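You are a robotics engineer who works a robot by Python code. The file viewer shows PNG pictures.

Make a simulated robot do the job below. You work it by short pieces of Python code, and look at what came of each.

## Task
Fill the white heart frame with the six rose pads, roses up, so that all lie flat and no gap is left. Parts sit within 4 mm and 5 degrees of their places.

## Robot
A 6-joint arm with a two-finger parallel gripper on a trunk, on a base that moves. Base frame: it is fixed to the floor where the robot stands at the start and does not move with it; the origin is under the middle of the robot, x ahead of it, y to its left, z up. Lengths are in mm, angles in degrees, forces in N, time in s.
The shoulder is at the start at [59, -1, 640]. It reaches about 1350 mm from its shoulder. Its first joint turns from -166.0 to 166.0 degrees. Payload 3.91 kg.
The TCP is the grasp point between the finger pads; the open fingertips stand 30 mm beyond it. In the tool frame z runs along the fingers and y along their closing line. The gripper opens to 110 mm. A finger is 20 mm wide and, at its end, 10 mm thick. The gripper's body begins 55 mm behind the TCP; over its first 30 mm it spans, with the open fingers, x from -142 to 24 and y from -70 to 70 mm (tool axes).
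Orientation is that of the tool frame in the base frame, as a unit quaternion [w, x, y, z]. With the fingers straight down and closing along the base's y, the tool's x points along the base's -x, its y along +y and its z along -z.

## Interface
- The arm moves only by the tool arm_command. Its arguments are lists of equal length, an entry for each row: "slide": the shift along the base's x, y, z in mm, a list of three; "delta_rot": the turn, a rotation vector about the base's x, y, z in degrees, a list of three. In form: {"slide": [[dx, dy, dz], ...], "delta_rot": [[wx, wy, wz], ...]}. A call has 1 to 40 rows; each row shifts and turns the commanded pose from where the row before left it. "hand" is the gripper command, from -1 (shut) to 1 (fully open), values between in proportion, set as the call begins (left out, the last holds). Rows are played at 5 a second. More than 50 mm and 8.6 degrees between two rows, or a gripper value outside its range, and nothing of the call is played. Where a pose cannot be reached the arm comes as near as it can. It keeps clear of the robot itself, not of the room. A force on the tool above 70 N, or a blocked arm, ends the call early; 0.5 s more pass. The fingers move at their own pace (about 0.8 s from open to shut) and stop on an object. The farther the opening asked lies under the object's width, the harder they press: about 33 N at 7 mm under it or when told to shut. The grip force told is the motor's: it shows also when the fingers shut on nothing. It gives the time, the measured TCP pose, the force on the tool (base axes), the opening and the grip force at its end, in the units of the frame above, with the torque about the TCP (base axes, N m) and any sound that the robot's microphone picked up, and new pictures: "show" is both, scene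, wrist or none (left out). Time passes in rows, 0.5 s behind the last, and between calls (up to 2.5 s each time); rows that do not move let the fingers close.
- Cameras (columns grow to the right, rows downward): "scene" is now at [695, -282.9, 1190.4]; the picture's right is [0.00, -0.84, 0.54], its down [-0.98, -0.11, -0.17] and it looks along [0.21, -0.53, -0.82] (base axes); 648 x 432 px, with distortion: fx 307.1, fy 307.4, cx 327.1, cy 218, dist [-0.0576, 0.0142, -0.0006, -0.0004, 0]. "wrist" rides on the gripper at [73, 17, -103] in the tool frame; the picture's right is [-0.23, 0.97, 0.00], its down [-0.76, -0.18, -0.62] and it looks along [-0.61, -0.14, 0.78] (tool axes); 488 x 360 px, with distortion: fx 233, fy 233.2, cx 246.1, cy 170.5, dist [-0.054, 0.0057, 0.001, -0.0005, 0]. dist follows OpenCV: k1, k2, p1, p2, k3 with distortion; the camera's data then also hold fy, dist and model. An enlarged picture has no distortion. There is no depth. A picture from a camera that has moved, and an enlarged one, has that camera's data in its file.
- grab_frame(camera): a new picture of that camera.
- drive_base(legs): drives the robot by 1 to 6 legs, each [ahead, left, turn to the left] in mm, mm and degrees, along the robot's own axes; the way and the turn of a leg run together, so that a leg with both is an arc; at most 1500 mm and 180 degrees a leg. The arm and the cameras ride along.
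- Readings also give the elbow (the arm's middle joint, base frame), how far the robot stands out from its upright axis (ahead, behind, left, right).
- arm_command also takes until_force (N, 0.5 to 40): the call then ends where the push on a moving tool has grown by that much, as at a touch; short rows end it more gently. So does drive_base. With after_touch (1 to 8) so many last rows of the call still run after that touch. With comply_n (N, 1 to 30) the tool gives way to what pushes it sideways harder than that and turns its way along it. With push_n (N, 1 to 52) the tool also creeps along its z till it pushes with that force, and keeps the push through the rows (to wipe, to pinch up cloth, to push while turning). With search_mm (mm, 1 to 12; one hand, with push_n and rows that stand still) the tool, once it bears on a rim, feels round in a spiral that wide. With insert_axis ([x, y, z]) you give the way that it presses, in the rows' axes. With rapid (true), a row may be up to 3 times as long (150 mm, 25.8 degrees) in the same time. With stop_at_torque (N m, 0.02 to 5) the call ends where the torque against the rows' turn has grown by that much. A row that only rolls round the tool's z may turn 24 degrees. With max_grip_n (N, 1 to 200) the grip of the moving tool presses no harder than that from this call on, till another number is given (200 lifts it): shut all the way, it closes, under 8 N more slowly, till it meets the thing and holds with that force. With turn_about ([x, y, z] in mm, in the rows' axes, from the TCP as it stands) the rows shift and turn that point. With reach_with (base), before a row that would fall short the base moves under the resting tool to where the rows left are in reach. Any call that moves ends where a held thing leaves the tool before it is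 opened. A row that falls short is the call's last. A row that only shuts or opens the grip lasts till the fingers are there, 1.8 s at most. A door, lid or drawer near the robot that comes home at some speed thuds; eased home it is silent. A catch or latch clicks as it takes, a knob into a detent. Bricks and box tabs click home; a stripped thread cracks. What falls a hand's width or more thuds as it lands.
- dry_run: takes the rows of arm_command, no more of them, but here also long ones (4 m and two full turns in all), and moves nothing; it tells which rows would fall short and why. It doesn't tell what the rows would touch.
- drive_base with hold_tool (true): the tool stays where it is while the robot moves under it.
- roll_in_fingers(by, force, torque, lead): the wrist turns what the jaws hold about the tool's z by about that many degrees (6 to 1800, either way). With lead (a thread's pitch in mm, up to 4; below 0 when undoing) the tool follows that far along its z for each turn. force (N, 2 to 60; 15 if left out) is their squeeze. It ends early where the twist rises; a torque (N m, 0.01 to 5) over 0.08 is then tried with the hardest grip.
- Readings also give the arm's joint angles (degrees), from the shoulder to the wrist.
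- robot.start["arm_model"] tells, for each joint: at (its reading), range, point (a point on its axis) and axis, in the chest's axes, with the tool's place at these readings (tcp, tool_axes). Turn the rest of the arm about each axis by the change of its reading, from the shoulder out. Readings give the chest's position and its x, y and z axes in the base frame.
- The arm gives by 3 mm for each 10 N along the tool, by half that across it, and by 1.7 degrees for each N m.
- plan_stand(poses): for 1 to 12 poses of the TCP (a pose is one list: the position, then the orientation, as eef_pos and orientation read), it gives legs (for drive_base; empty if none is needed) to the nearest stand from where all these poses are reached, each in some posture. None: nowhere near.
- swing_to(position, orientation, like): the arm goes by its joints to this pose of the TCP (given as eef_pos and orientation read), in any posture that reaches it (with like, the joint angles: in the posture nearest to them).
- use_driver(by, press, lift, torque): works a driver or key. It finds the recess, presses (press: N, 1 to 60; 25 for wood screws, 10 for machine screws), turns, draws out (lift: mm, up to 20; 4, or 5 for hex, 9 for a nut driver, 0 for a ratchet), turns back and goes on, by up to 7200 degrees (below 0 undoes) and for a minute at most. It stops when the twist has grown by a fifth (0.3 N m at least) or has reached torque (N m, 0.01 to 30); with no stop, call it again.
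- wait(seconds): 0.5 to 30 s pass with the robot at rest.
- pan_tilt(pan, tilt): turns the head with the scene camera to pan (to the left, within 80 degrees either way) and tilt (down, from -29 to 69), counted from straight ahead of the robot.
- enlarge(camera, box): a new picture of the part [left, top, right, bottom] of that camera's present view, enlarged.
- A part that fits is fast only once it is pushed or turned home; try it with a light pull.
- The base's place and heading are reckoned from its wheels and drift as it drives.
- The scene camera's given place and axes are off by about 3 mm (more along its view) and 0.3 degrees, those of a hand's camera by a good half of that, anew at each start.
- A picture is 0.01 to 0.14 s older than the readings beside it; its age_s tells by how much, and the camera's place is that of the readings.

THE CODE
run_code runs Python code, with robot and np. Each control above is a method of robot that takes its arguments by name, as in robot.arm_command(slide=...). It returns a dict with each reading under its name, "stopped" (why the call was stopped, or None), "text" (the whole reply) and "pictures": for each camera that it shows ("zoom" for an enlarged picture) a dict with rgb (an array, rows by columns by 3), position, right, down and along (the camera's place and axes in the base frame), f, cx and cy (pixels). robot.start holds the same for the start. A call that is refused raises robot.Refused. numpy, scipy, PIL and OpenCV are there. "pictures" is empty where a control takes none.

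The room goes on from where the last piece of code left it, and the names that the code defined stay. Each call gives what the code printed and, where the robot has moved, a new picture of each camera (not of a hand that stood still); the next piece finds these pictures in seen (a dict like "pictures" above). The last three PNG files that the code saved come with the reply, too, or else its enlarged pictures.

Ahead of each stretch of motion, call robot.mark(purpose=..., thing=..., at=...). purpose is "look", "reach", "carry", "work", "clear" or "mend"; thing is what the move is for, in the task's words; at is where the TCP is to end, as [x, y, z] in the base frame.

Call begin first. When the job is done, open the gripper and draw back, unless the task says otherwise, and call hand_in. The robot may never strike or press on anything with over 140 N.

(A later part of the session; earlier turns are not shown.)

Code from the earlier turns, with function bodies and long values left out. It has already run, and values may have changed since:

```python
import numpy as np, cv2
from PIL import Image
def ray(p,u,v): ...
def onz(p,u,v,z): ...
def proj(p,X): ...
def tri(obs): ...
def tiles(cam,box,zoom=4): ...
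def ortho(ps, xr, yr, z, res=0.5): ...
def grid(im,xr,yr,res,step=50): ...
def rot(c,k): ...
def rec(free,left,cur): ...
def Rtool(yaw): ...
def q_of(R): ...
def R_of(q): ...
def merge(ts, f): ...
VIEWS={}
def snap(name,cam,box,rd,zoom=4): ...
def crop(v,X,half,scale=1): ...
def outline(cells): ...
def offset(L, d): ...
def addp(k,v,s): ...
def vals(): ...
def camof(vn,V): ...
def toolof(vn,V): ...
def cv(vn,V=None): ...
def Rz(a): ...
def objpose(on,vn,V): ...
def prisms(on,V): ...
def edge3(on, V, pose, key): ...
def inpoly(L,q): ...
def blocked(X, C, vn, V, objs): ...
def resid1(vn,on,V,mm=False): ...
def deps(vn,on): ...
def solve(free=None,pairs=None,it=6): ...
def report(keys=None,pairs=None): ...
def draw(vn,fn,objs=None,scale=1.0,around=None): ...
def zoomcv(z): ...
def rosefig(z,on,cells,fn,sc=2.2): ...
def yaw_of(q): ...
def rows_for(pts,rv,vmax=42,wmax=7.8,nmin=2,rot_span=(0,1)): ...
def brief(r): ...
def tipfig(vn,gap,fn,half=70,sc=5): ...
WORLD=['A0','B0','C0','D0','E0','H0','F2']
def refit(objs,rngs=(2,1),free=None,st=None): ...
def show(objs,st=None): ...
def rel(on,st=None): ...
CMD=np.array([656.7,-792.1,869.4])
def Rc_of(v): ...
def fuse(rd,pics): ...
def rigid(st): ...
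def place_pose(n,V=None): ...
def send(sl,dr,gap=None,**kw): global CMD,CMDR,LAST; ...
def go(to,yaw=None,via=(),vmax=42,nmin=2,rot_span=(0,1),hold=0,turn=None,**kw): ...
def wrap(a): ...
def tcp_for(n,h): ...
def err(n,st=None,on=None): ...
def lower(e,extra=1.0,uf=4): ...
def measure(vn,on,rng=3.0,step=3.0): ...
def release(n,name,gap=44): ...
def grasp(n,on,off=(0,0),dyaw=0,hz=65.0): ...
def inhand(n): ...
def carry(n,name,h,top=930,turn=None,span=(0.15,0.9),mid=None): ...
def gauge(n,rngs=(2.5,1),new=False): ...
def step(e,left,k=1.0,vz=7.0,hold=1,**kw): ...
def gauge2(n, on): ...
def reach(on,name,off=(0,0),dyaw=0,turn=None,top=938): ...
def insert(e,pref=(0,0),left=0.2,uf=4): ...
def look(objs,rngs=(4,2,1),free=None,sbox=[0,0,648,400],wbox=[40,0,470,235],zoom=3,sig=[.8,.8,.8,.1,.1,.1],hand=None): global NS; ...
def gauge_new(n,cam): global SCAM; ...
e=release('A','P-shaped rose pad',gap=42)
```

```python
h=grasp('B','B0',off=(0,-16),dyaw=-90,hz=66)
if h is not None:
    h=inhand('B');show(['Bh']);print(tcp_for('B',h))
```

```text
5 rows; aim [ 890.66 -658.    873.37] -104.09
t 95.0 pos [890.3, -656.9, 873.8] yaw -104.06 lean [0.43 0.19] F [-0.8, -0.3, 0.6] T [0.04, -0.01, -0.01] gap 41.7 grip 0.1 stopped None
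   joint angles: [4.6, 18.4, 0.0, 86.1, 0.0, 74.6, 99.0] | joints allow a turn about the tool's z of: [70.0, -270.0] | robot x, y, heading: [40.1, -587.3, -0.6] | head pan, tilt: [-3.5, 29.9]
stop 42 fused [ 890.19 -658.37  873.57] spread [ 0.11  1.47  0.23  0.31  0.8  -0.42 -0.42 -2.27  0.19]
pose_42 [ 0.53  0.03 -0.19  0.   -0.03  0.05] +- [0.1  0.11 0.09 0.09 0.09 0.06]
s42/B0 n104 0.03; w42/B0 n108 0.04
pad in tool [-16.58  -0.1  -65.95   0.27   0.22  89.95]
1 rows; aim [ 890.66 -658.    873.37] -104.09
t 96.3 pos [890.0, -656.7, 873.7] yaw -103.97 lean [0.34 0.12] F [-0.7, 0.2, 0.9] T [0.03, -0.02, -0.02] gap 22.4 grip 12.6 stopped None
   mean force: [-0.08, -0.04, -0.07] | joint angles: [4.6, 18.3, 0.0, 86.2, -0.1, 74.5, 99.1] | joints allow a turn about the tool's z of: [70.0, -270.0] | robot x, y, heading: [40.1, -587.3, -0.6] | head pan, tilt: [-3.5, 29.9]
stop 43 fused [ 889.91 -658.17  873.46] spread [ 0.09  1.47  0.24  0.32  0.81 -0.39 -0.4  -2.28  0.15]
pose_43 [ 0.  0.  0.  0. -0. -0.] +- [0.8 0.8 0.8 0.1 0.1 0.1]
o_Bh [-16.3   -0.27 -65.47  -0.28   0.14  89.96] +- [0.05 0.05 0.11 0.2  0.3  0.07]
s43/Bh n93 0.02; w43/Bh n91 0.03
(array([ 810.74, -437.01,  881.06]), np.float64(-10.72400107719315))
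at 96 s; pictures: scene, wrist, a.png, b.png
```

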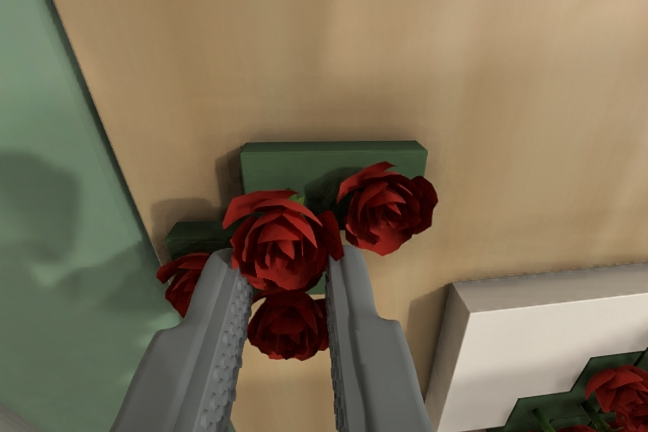

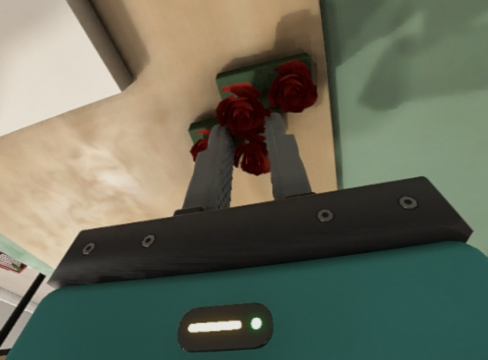

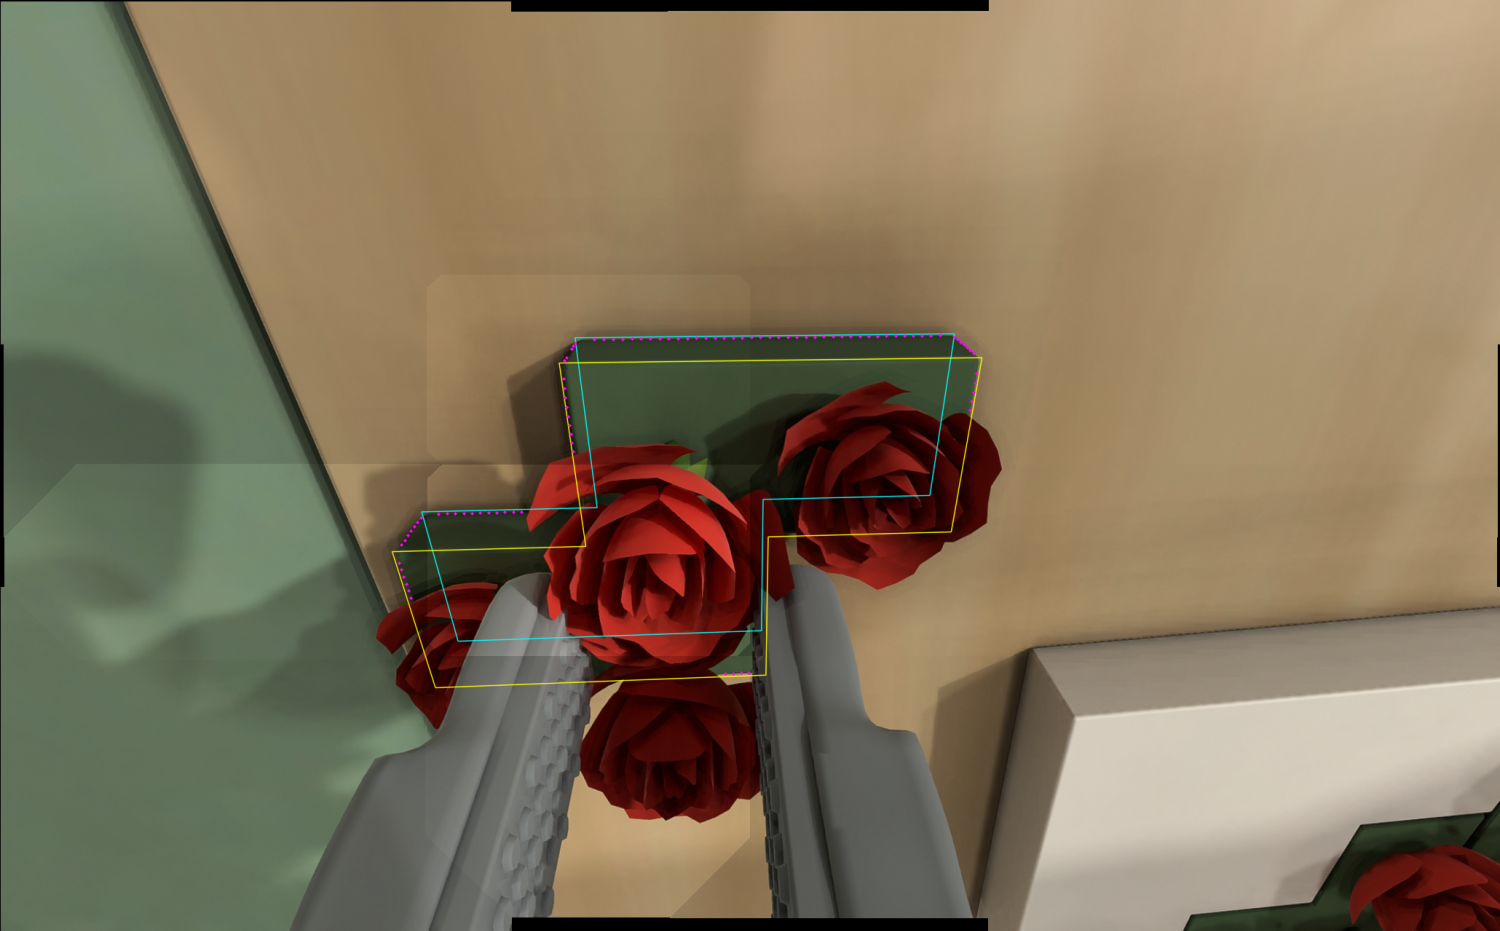

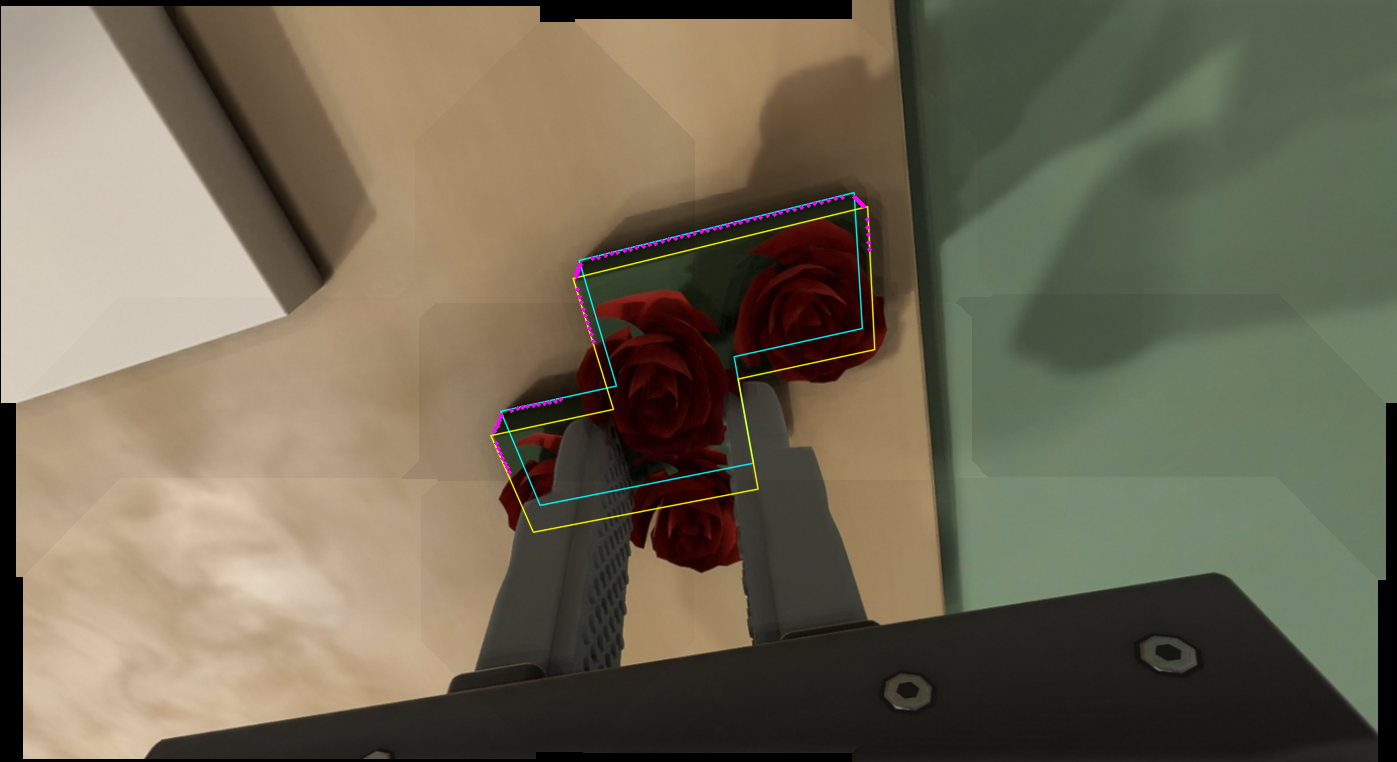

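```python
r=carry('B','S-shaped rose pad',h,top=958,span=(0.2,0.92))
e=gauge_new('B','sceneD')
```

```text
place [ 810.74 -437.01  881.06] -10.72400107719315
23 rows; aim [ 810.74 -437.01  937.06] -10.72
t 101.5 pos [810.5, -435.3, 937.2] yaw -11.02 lean [-0.22  0.14] F [-0.7, 0.3, -0.6] T [0.03, 0.01, 0.0] gap 22.1 grip 15.9 stopped None
   mean force: [0.36, 0.39, -0.15] | joint angles: [-13.1, 10.9, 0.0, 89.9, -0.5, 77.8, 23.8] | joints allow a turn about the tool's z of: [150.0, -190.0] | robot x, y, heading: [40.1, -587.3, -0.6] | head pan, tilt: [-3.5, 29.9]
stop 44 fused [ 810.58 -435.4   936.96] spread [-0.08  0.1   0.24  0.13  0.33 -0.29 -0.05 -0.43  0.04]
pose_44 [ 0.31  0.32  0.02  0.01 -0.    0.01] +- [0.24 0.26 0.29 0.1  0.1  0.07]
cam_sceneD [ 2.26 -4.35 -3.57  0.1   0.15 -0.24] +- [0.31 0.47 0.36 0.11 0.1  0.08]
s44/H0 n210 0.02; w44/H0 n147 0.01
pose_44 [ 0.18  0.29  0.14  0.02 -0.03 -0.01] +- [0.17 0.25 0.25 0.1  0.09 0.07]
cam_sceneD [ 2.09 -4.17 -3.43  0.13  0.18 -0.26] +- [0.22 0.19 0.26 0.08 0.09 0.07]
o_Bh1 [-16.36  -0.31 -65.47  -0.11   0.27  90.04] +- [0.1  0.08 0.23 0.32 0.55 0.09]
s44/H0 n209 0.02; s44/Bh1 n89 0.05; w44/H0 n147 0.03; w44/Bh1 n74 0.06
B to go (base xyz, yaw) [ -0.34  -1.88 -55.94   0.27] in frame axes [  0.01  -1.94 -55.94] pad lean [-0.05  0.14]
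true tcp - aim [0.02 1.9  0.04]
at 102 s; pictures: scene, wrist, a.png, b.png
```

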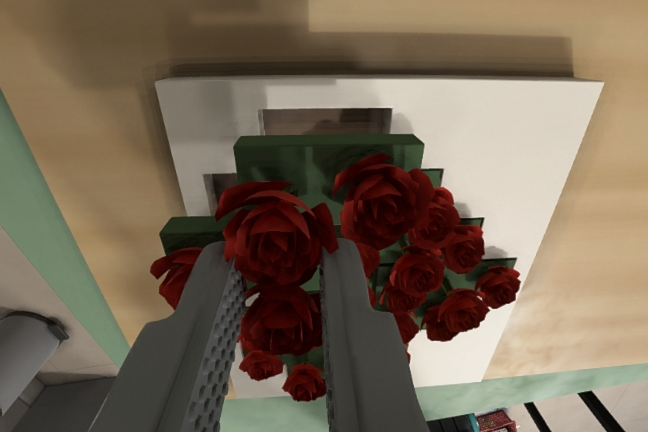

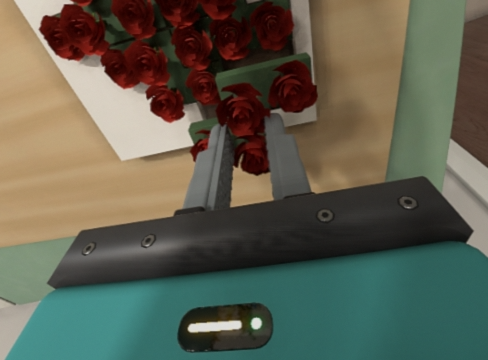

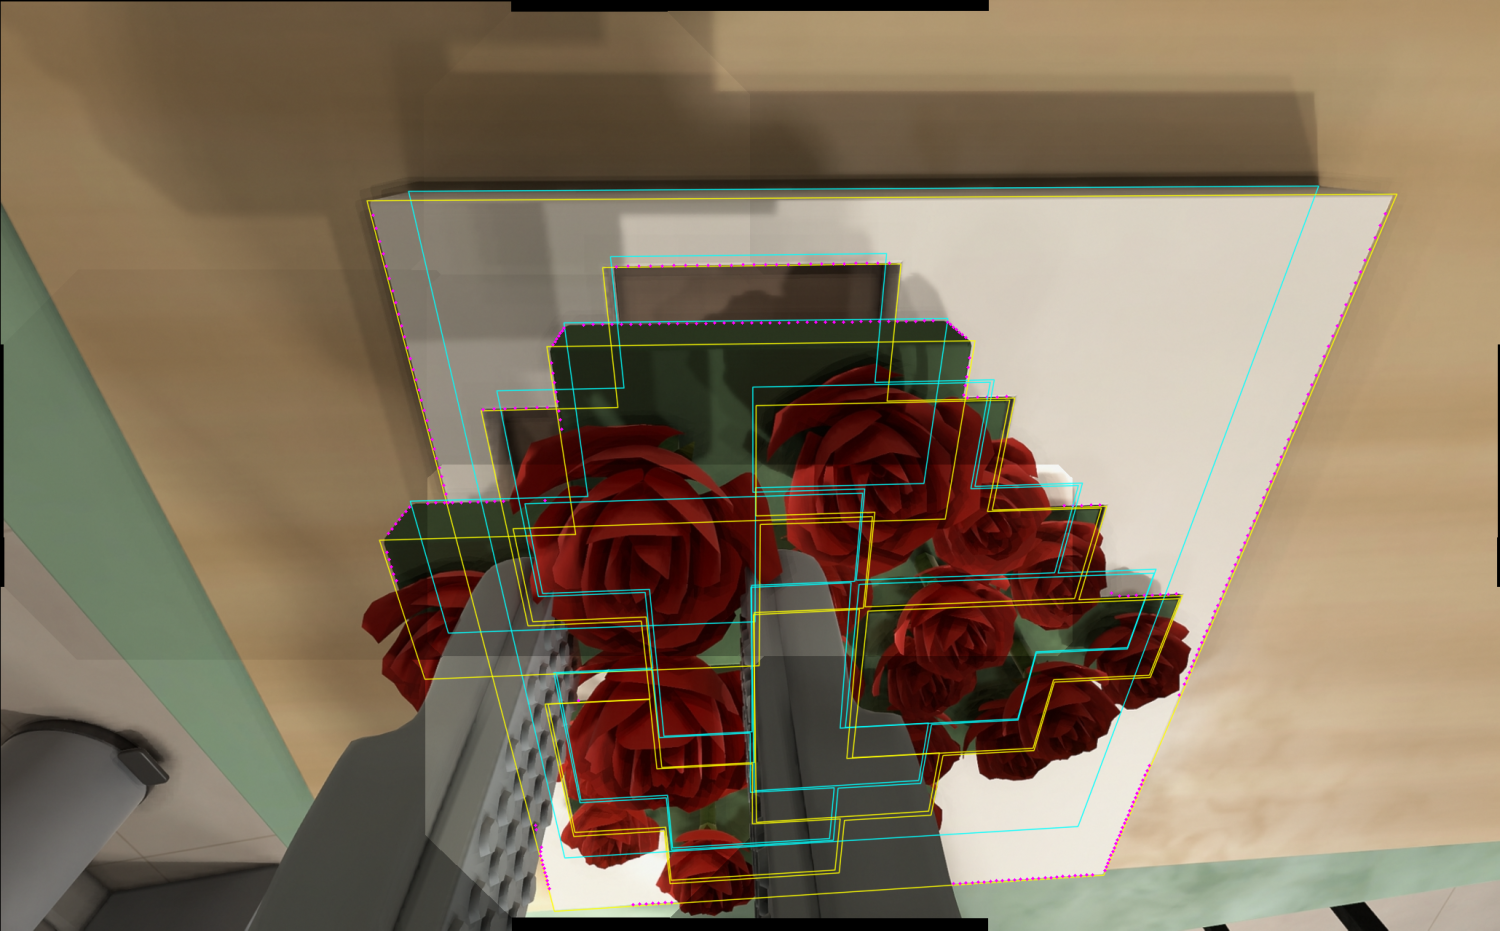

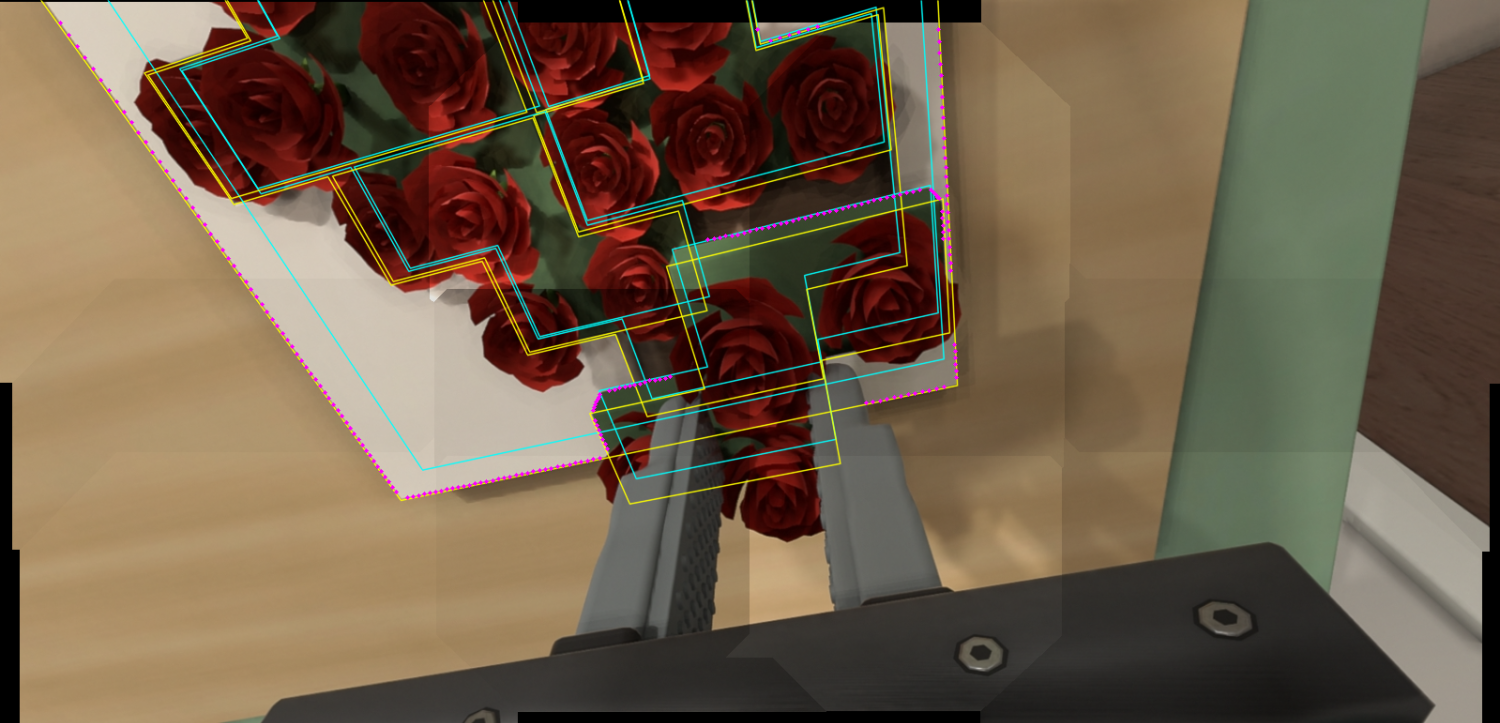

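```python
r=step(e,16.5,k=0.6,vz=10,hold=2,until_force=5)
e=gauge2('B','Bh1')
```

```text
8 rows; aim [ 810.54 -438.14  897.62] -10.56
t 103.8 pos [811.5, -437.2, 896.0] yaw -10.44 lean [-0.23  0.02] F [0.8, 0.2, -0.7] T [0.01, -0.01, -0.03] gap 22.1 grip 15.6 stopped None
   mean force: [0.01, 0.23, -0.27] | joint angles: [-12.9, 11.4, 0.0, 93.4, -0.5, 73.8, 23.2] | joints allow a turn about the tool's z of: [150.0, -190.0] | robot x, y, heading: [40.1, -587.3, -0.6] | head pan, tilt: [-3.5, 29.9]
stop 45 fused [ 810.04 -437.98  897.31] spread [ 1.46  0.78 -1.31 -0.33  0.08  0.24 -1.13 -0.87  1.07]
pose_45 [-0.24 -0.05  0.7  -0.03 -0.03 -0.06] +- [0.1  0.16 0.11 0.05 0.06 0.04]
s45/H0 n130 0.04; w45/H0 n150 0.02
B to go (base xyz, yaw) [  0.73   1.18 -16.88  -0.23] in frame axes [  0.49   1.29 -16.88] pad lean [0.02 0.15]
true tcp - aim [-0.75  0.1   0.4 ]
at 104 s; pictures: scene, wrist, a.png, b.png
```

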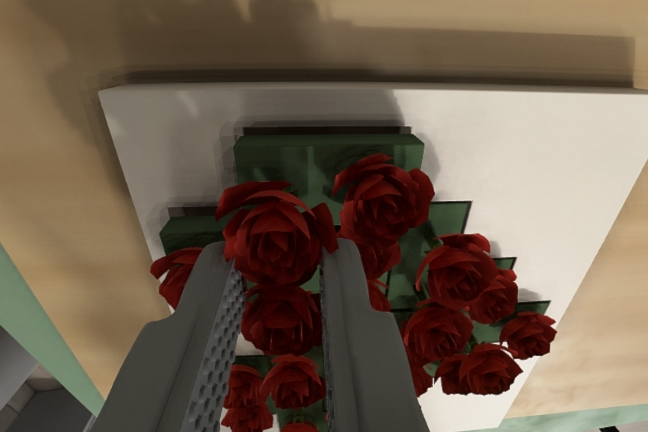

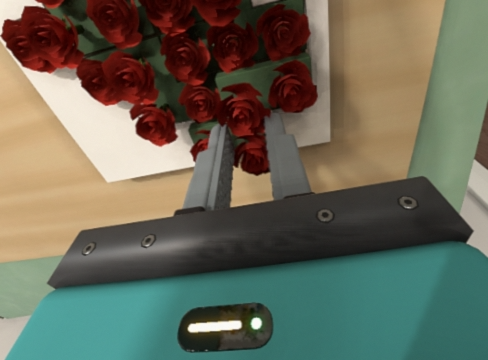

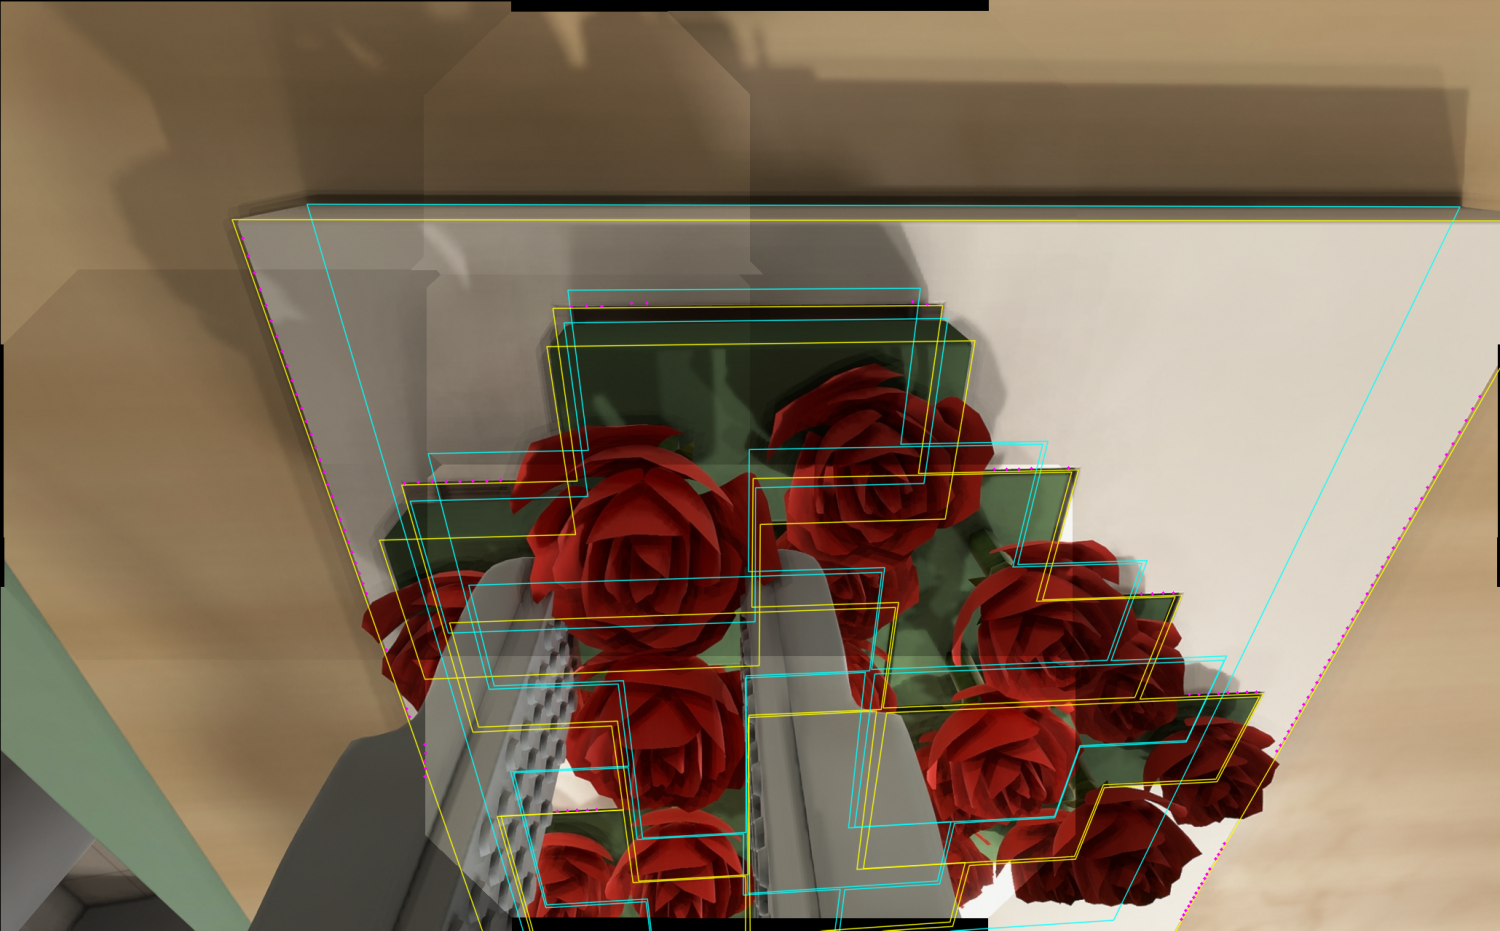

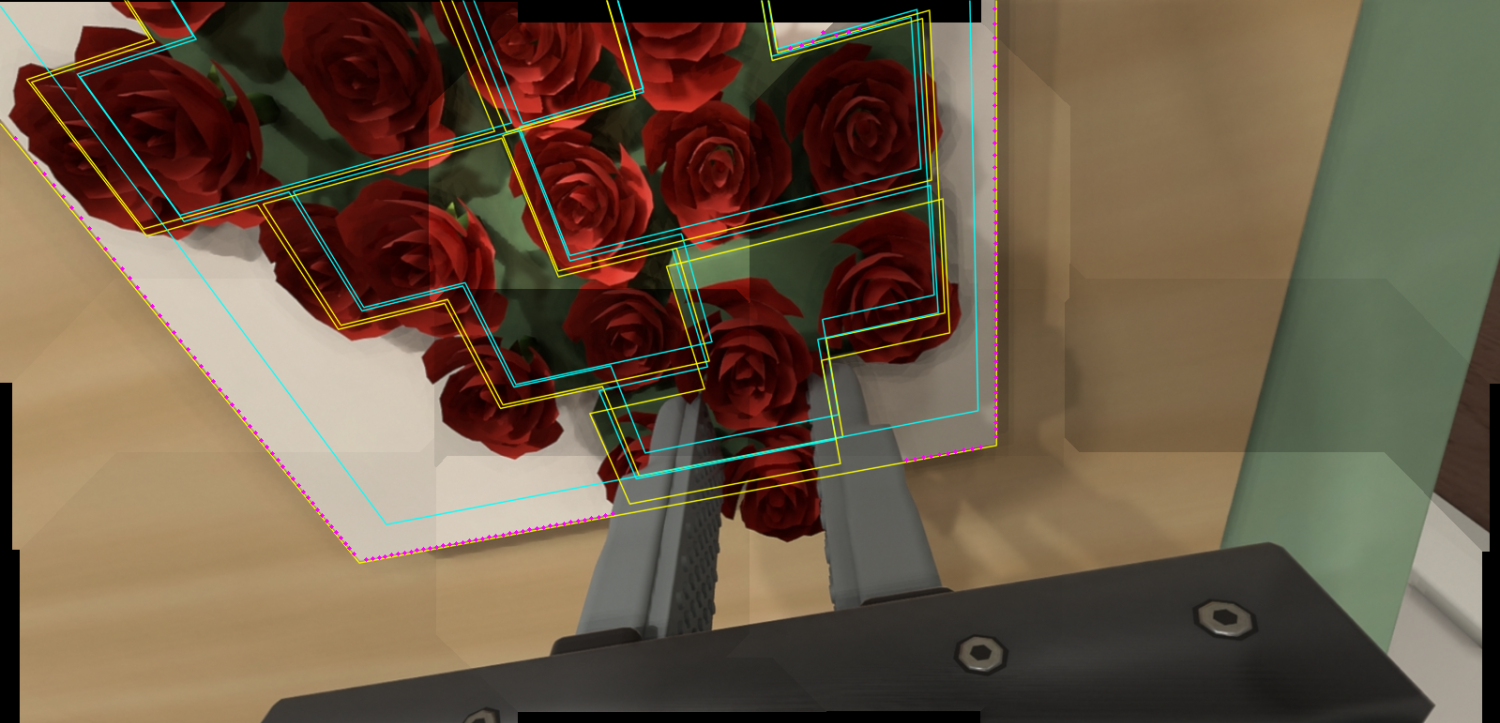

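```python
r=send([[0.6,0.85,-1.2],[0,0,-1.0],[0,0,0]],[[0,0,-0.1],[0,0,0],[0,0,0]])
e=gauge2('B','Bh1')
```

```text
3 rows; aim [ 811.14 -437.29  895.42] -10.66
t 104.5 pos [811.0, -437.3, 895.8] yaw -10.44 lean [-0.23  0.02] F [0.0, 0.2, -0.4] T [0.0, -0.01, 0.01] gap 22.1 grip 16.5 stopped None
   joint angles: [-12.9, 11.5, 0.0, 93.4, -0.5, 73.7, 23.2] | joints allow a turn about the tool's z of: [150.0, -190.0] | robot x, y, heading: [40.1, -587.3, -0.6] | head pan, tilt: [-3.5, 29.9]
stop 46 fused [ 810.95 -437.39  895.72] spread [ 0.05  0.09  0.08  0.16  0.01 -0.55 -0.2  -0.1   0.47]
pose_46 [ 0.18 -0.08 -0.04  0.01 -0.05 -0.01] +- [0.12 0.16 0.12 0.06 0.07 0.05]
s46/H0 n127 0.05; w46/H0 n146 0.03
B to go (base xyz, yaw) [ -0.6    0.62 -14.54  -0.24] in frame axes [ -0.71   0.49 -14.54] pad lean [0.02 0.16]
true tcp - aim [-0.01 -0.19  0.26]
at 105 s; pictures: scene, wrist, a.png, b.png
```

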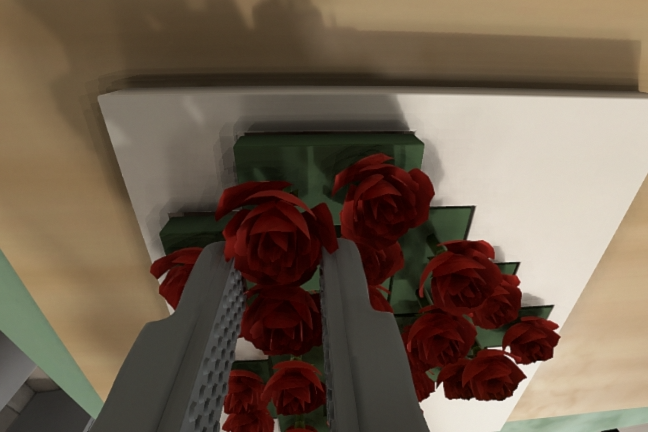

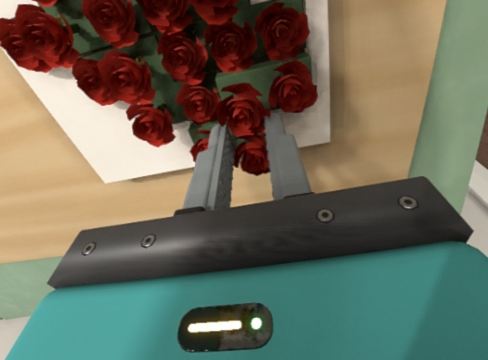

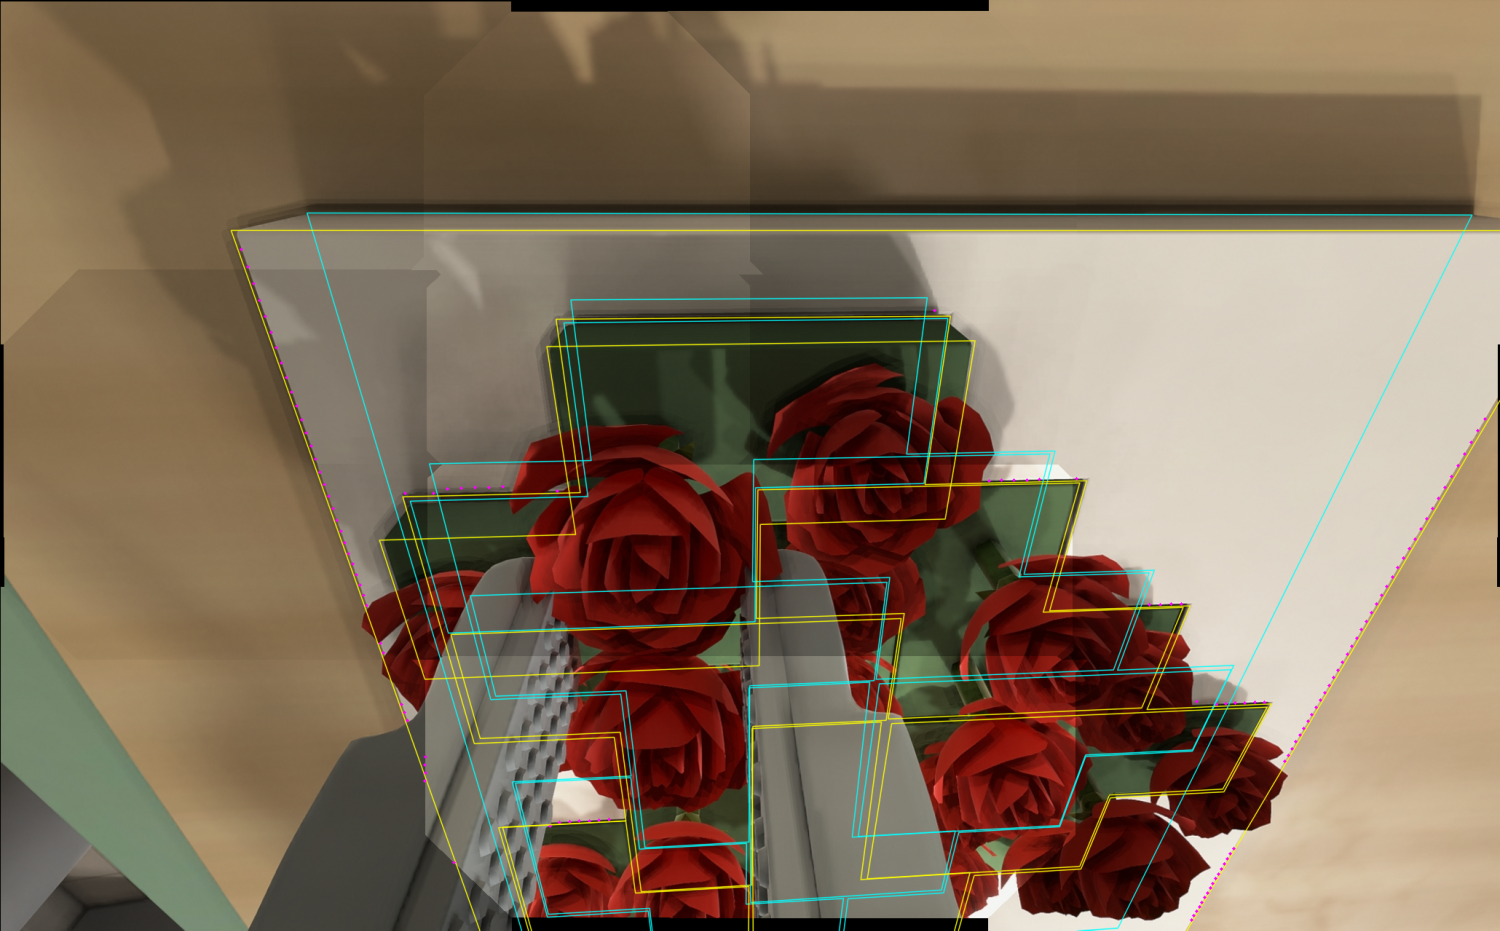

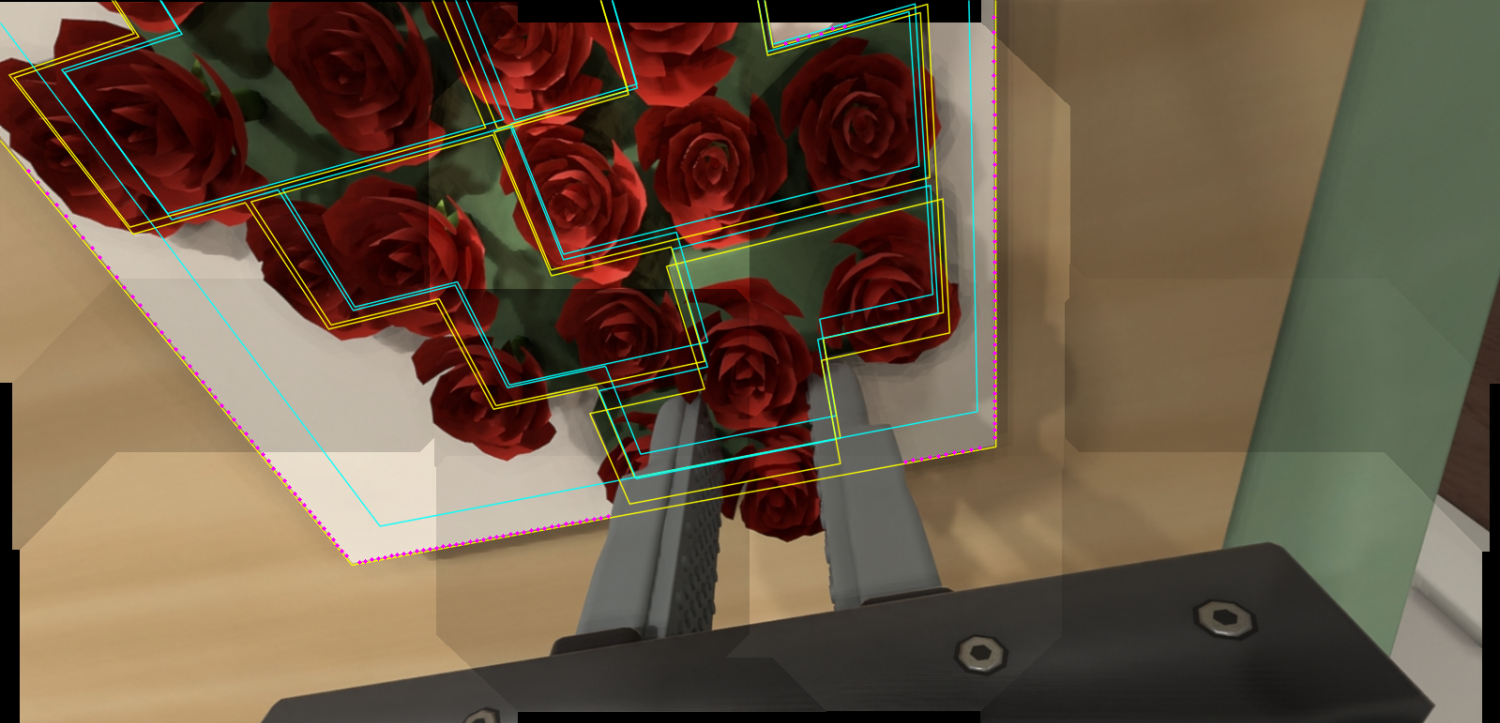

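```python
sl=[[-0.3,0.35,-0.3],[0,0,-1.2],[0,0,-2],[0,0,-3.3],[0,0,-3.5],[0,0,-3],[0,0,-1.3],[0,0,0]]
dr=np.zeros((8,3));dr[0,2]=-0.12
r=send(sl,dr,until_force=4)
e=gauge2('B','Bh1')
```

```text
8 rows; aim [ 810.84 -436.94  880.82] -10.78
t 106.3 pos [812.2, -437.2, 881.0] yaw -11.14 lean [-0.22  0.14] F [-0.1, -0.1, 0.7] T [0.02, 0.04, 0.0] gap 22.1 grip 16.2 stopped None
   joint angles: [-12.9, 11.9, 0.0, 94.5, -0.4, 72.3, 23.7] | joints allow a turn about the tool's z of: [150.0, -190.0] | robot x, y, heading: [40.1, -587.3, -0.6] | head pan, tilt: [-3.5, 29.9]
stop 47 fused [ 811.41 -437.27  881.28] spread [ 0.79  0.07 -0.28 -0.47  0.41 -0.36 -0.32 -0.49  0.64]
pose_47 [-0.44  0.17  0.14  0.   -0.04  0.01] +- [0.09 0.14 0.1  0.05 0.06 0.05]
s47/H0 n124 0.04; w47/H0 n145 0.03
B to go (base xyz, yaw) [-0.42  0.05 -0.3   0.3 ] in frame axes [-0.42 -0.03 -0.3 ] pad lean [0.08 0.12]
true tcp - aim [ 0.14 -0.17  0.6 ]
at 106 s; pictures: scene, wrist, a.png, b.png
```

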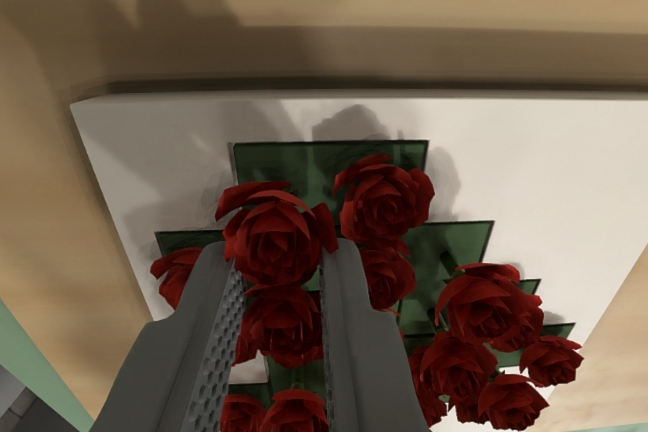

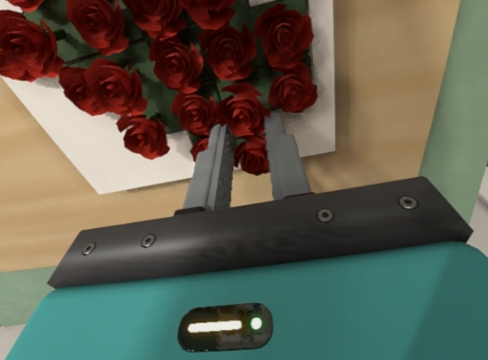

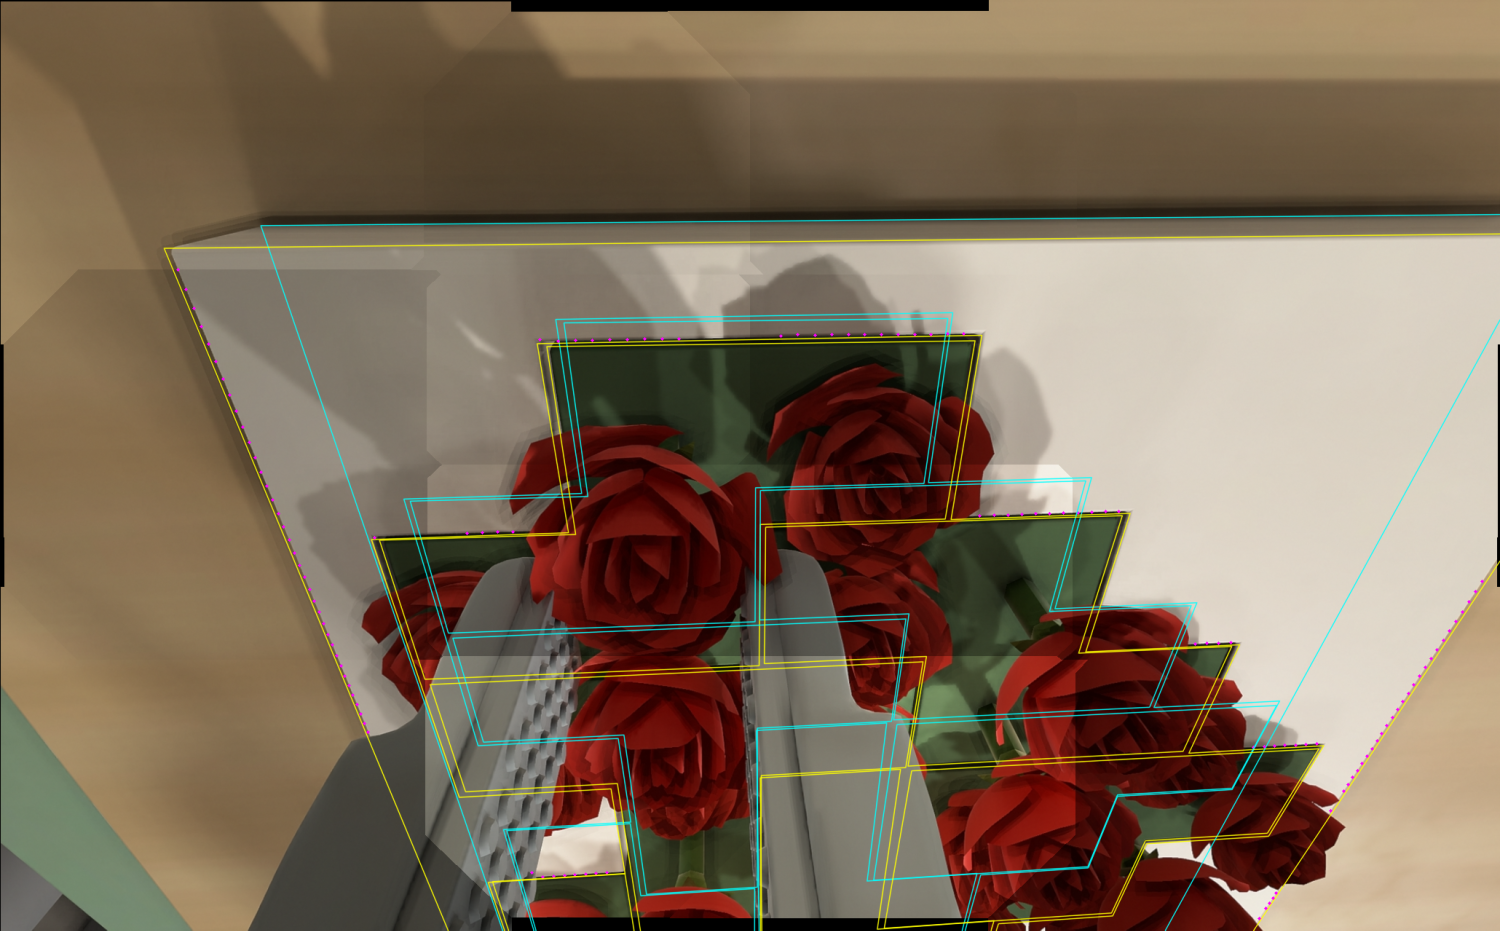

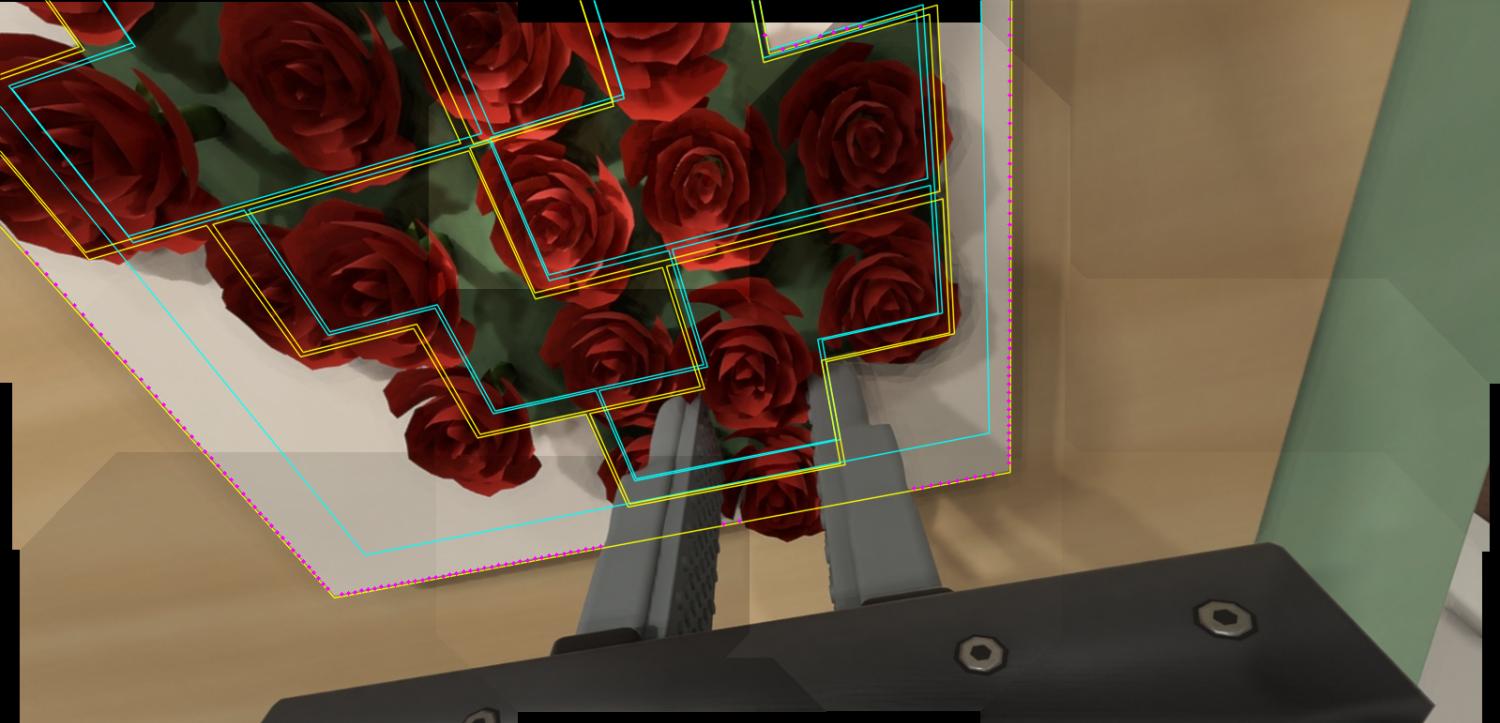

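```python
e=release('B','S-shaped rose pad',gap=42)
end=np.array([790,-455,1040.])
robot.mark(purpose='clear',thing='filled heart frame',at=end.tolist())
sl,dr=rows_for([CMD,CMD+[0,0,60],CMD+[0,0,100],end],np.zeros(3),vmax=30)
send(sl[:4],dr[:4]);r=send(sl[4:],dr[4:],gap=110)
st=look(['H0'],rngs=(4,2,1),wbox=[0,0,488,235],zoom=4)
Image.fromarray(crop(cv('s'+st),[725,-470,830],620,1.1)).save('a.png')
draw('s'+st,'b.png',objs=[o for o in WORLD],around=20)
Image.fromarray(VIEWS['w'+st]['rgb'][:, 300:1500]).save('c.png')
```

```text
1 rows; aim [ 810.84 -436.94  880.82] -10.78
t 106.9 pos [811.6, -436.4, 880.3] yaw -11.02 lean [-0.1   0.13] F [0.1, -0.1, 0.3] T [-0.01, 0.04, 0.03] gap 42.0 grip 0.1 stopped None
   mean force: [0.15, -0.07, 0.46] | joint angles: [-12.9, 11.9, 0.0, 94.5, -0.4, 72.3, 23.7] | joints allow a turn about the tool's z of: [150.0, -190.0] | robot x, y, heading: [40.1, -587.3, -0.6] | head pan, tilt: [-3.5, 29.9]
stop 48 fused [ 810.89 -436.4   881.24] spread [ 0.71 -0.   -0.94  0.17  0.05 -0.54 -0.88 -0.05  1.48]
pose_48 [ 0.06  0.   -0.1   0.07 -0.16  0.02] +- [0.07 0.09 0.07 0.04 0.05 0.03]
o_B1 [ 795.01 -434.27   79.04] +- [0.11 0.09 0.13]
s48/H0 n124 0.06; s48/F1 n11 0.13; s48/E1 n10 0.03; s48/D1 n9 0.07; s48/A1 n8 0.44; s48/B1 n21 0.04; w48/H0 n153 0.10; w48/F1 n23 0.29; w48/D1 n14 0.13; w48/C1 n1 0.13; w48/A1 n7 0.07; w48/B1 n21 0.02
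B to go (base xyz, yaw) [-0.34  0.04 -0.    0.19] in frame axes [-0.34 -0.03  0.  ] pad lean [ 0. -0.]
4 rows; aim [ 810.84 -436.94  949.32] -10.78
t 108.3 pos [811.6, -434.5, 950.0] yaw -11.02 lean [-0.1   0.13] F [0.2, 0.2, -0.4] T [0.02, 0.02, 0.0] gap 42.0 grip 0.1 stopped None
   joint angles: [-13.0, 10.8, 0.0, 88.5, -0.4, 79.3, 23.8] | joints allow a turn about the tool's z of: [150.0, -190.0] | robot x, y, heading: [40.1, -587.3, -0.6] | head pan, tilt: [-3.5, 29.9]
5 rows; aim [ 790. -455. 1040.] -10.78
t 109.6 pos [791.7, -454.8, 1040.5] yaw -11.02 lean [-0.09  0.24] F [-0.3, 0.2, 0.1] T [0.01, 0.01, -0.01] gap 109.9 grip 0.1 stopped None
   joint angles: [-11.8, 8.3, 0.0, 82.3, -0.4, 88.1, 22.5] | joints allow a turn about the tool's z of: [150.0, -190.0] | robot x, y, heading: [40.1, -587.3, -0.6] | head pan, tilt: [-3.5, 29.9]
stop 49 fused [ 791.18 -454.77 1040.48] spread [ 0.52 -0.03  0.02  0.17 -0.18 -0.26 -0.69  0.21  0.23]
pose_49 [ 0.31 -0.19 -0.06 -0.01 -0.03  0.01] +- [0.26 0.34 0.18 0.07 0.07 0.04]
s49/H0 n432 0.02; w49/H0 n209 0.03
at 110 s; pictures: scene, wrist, a.png, b.png, c.png
```

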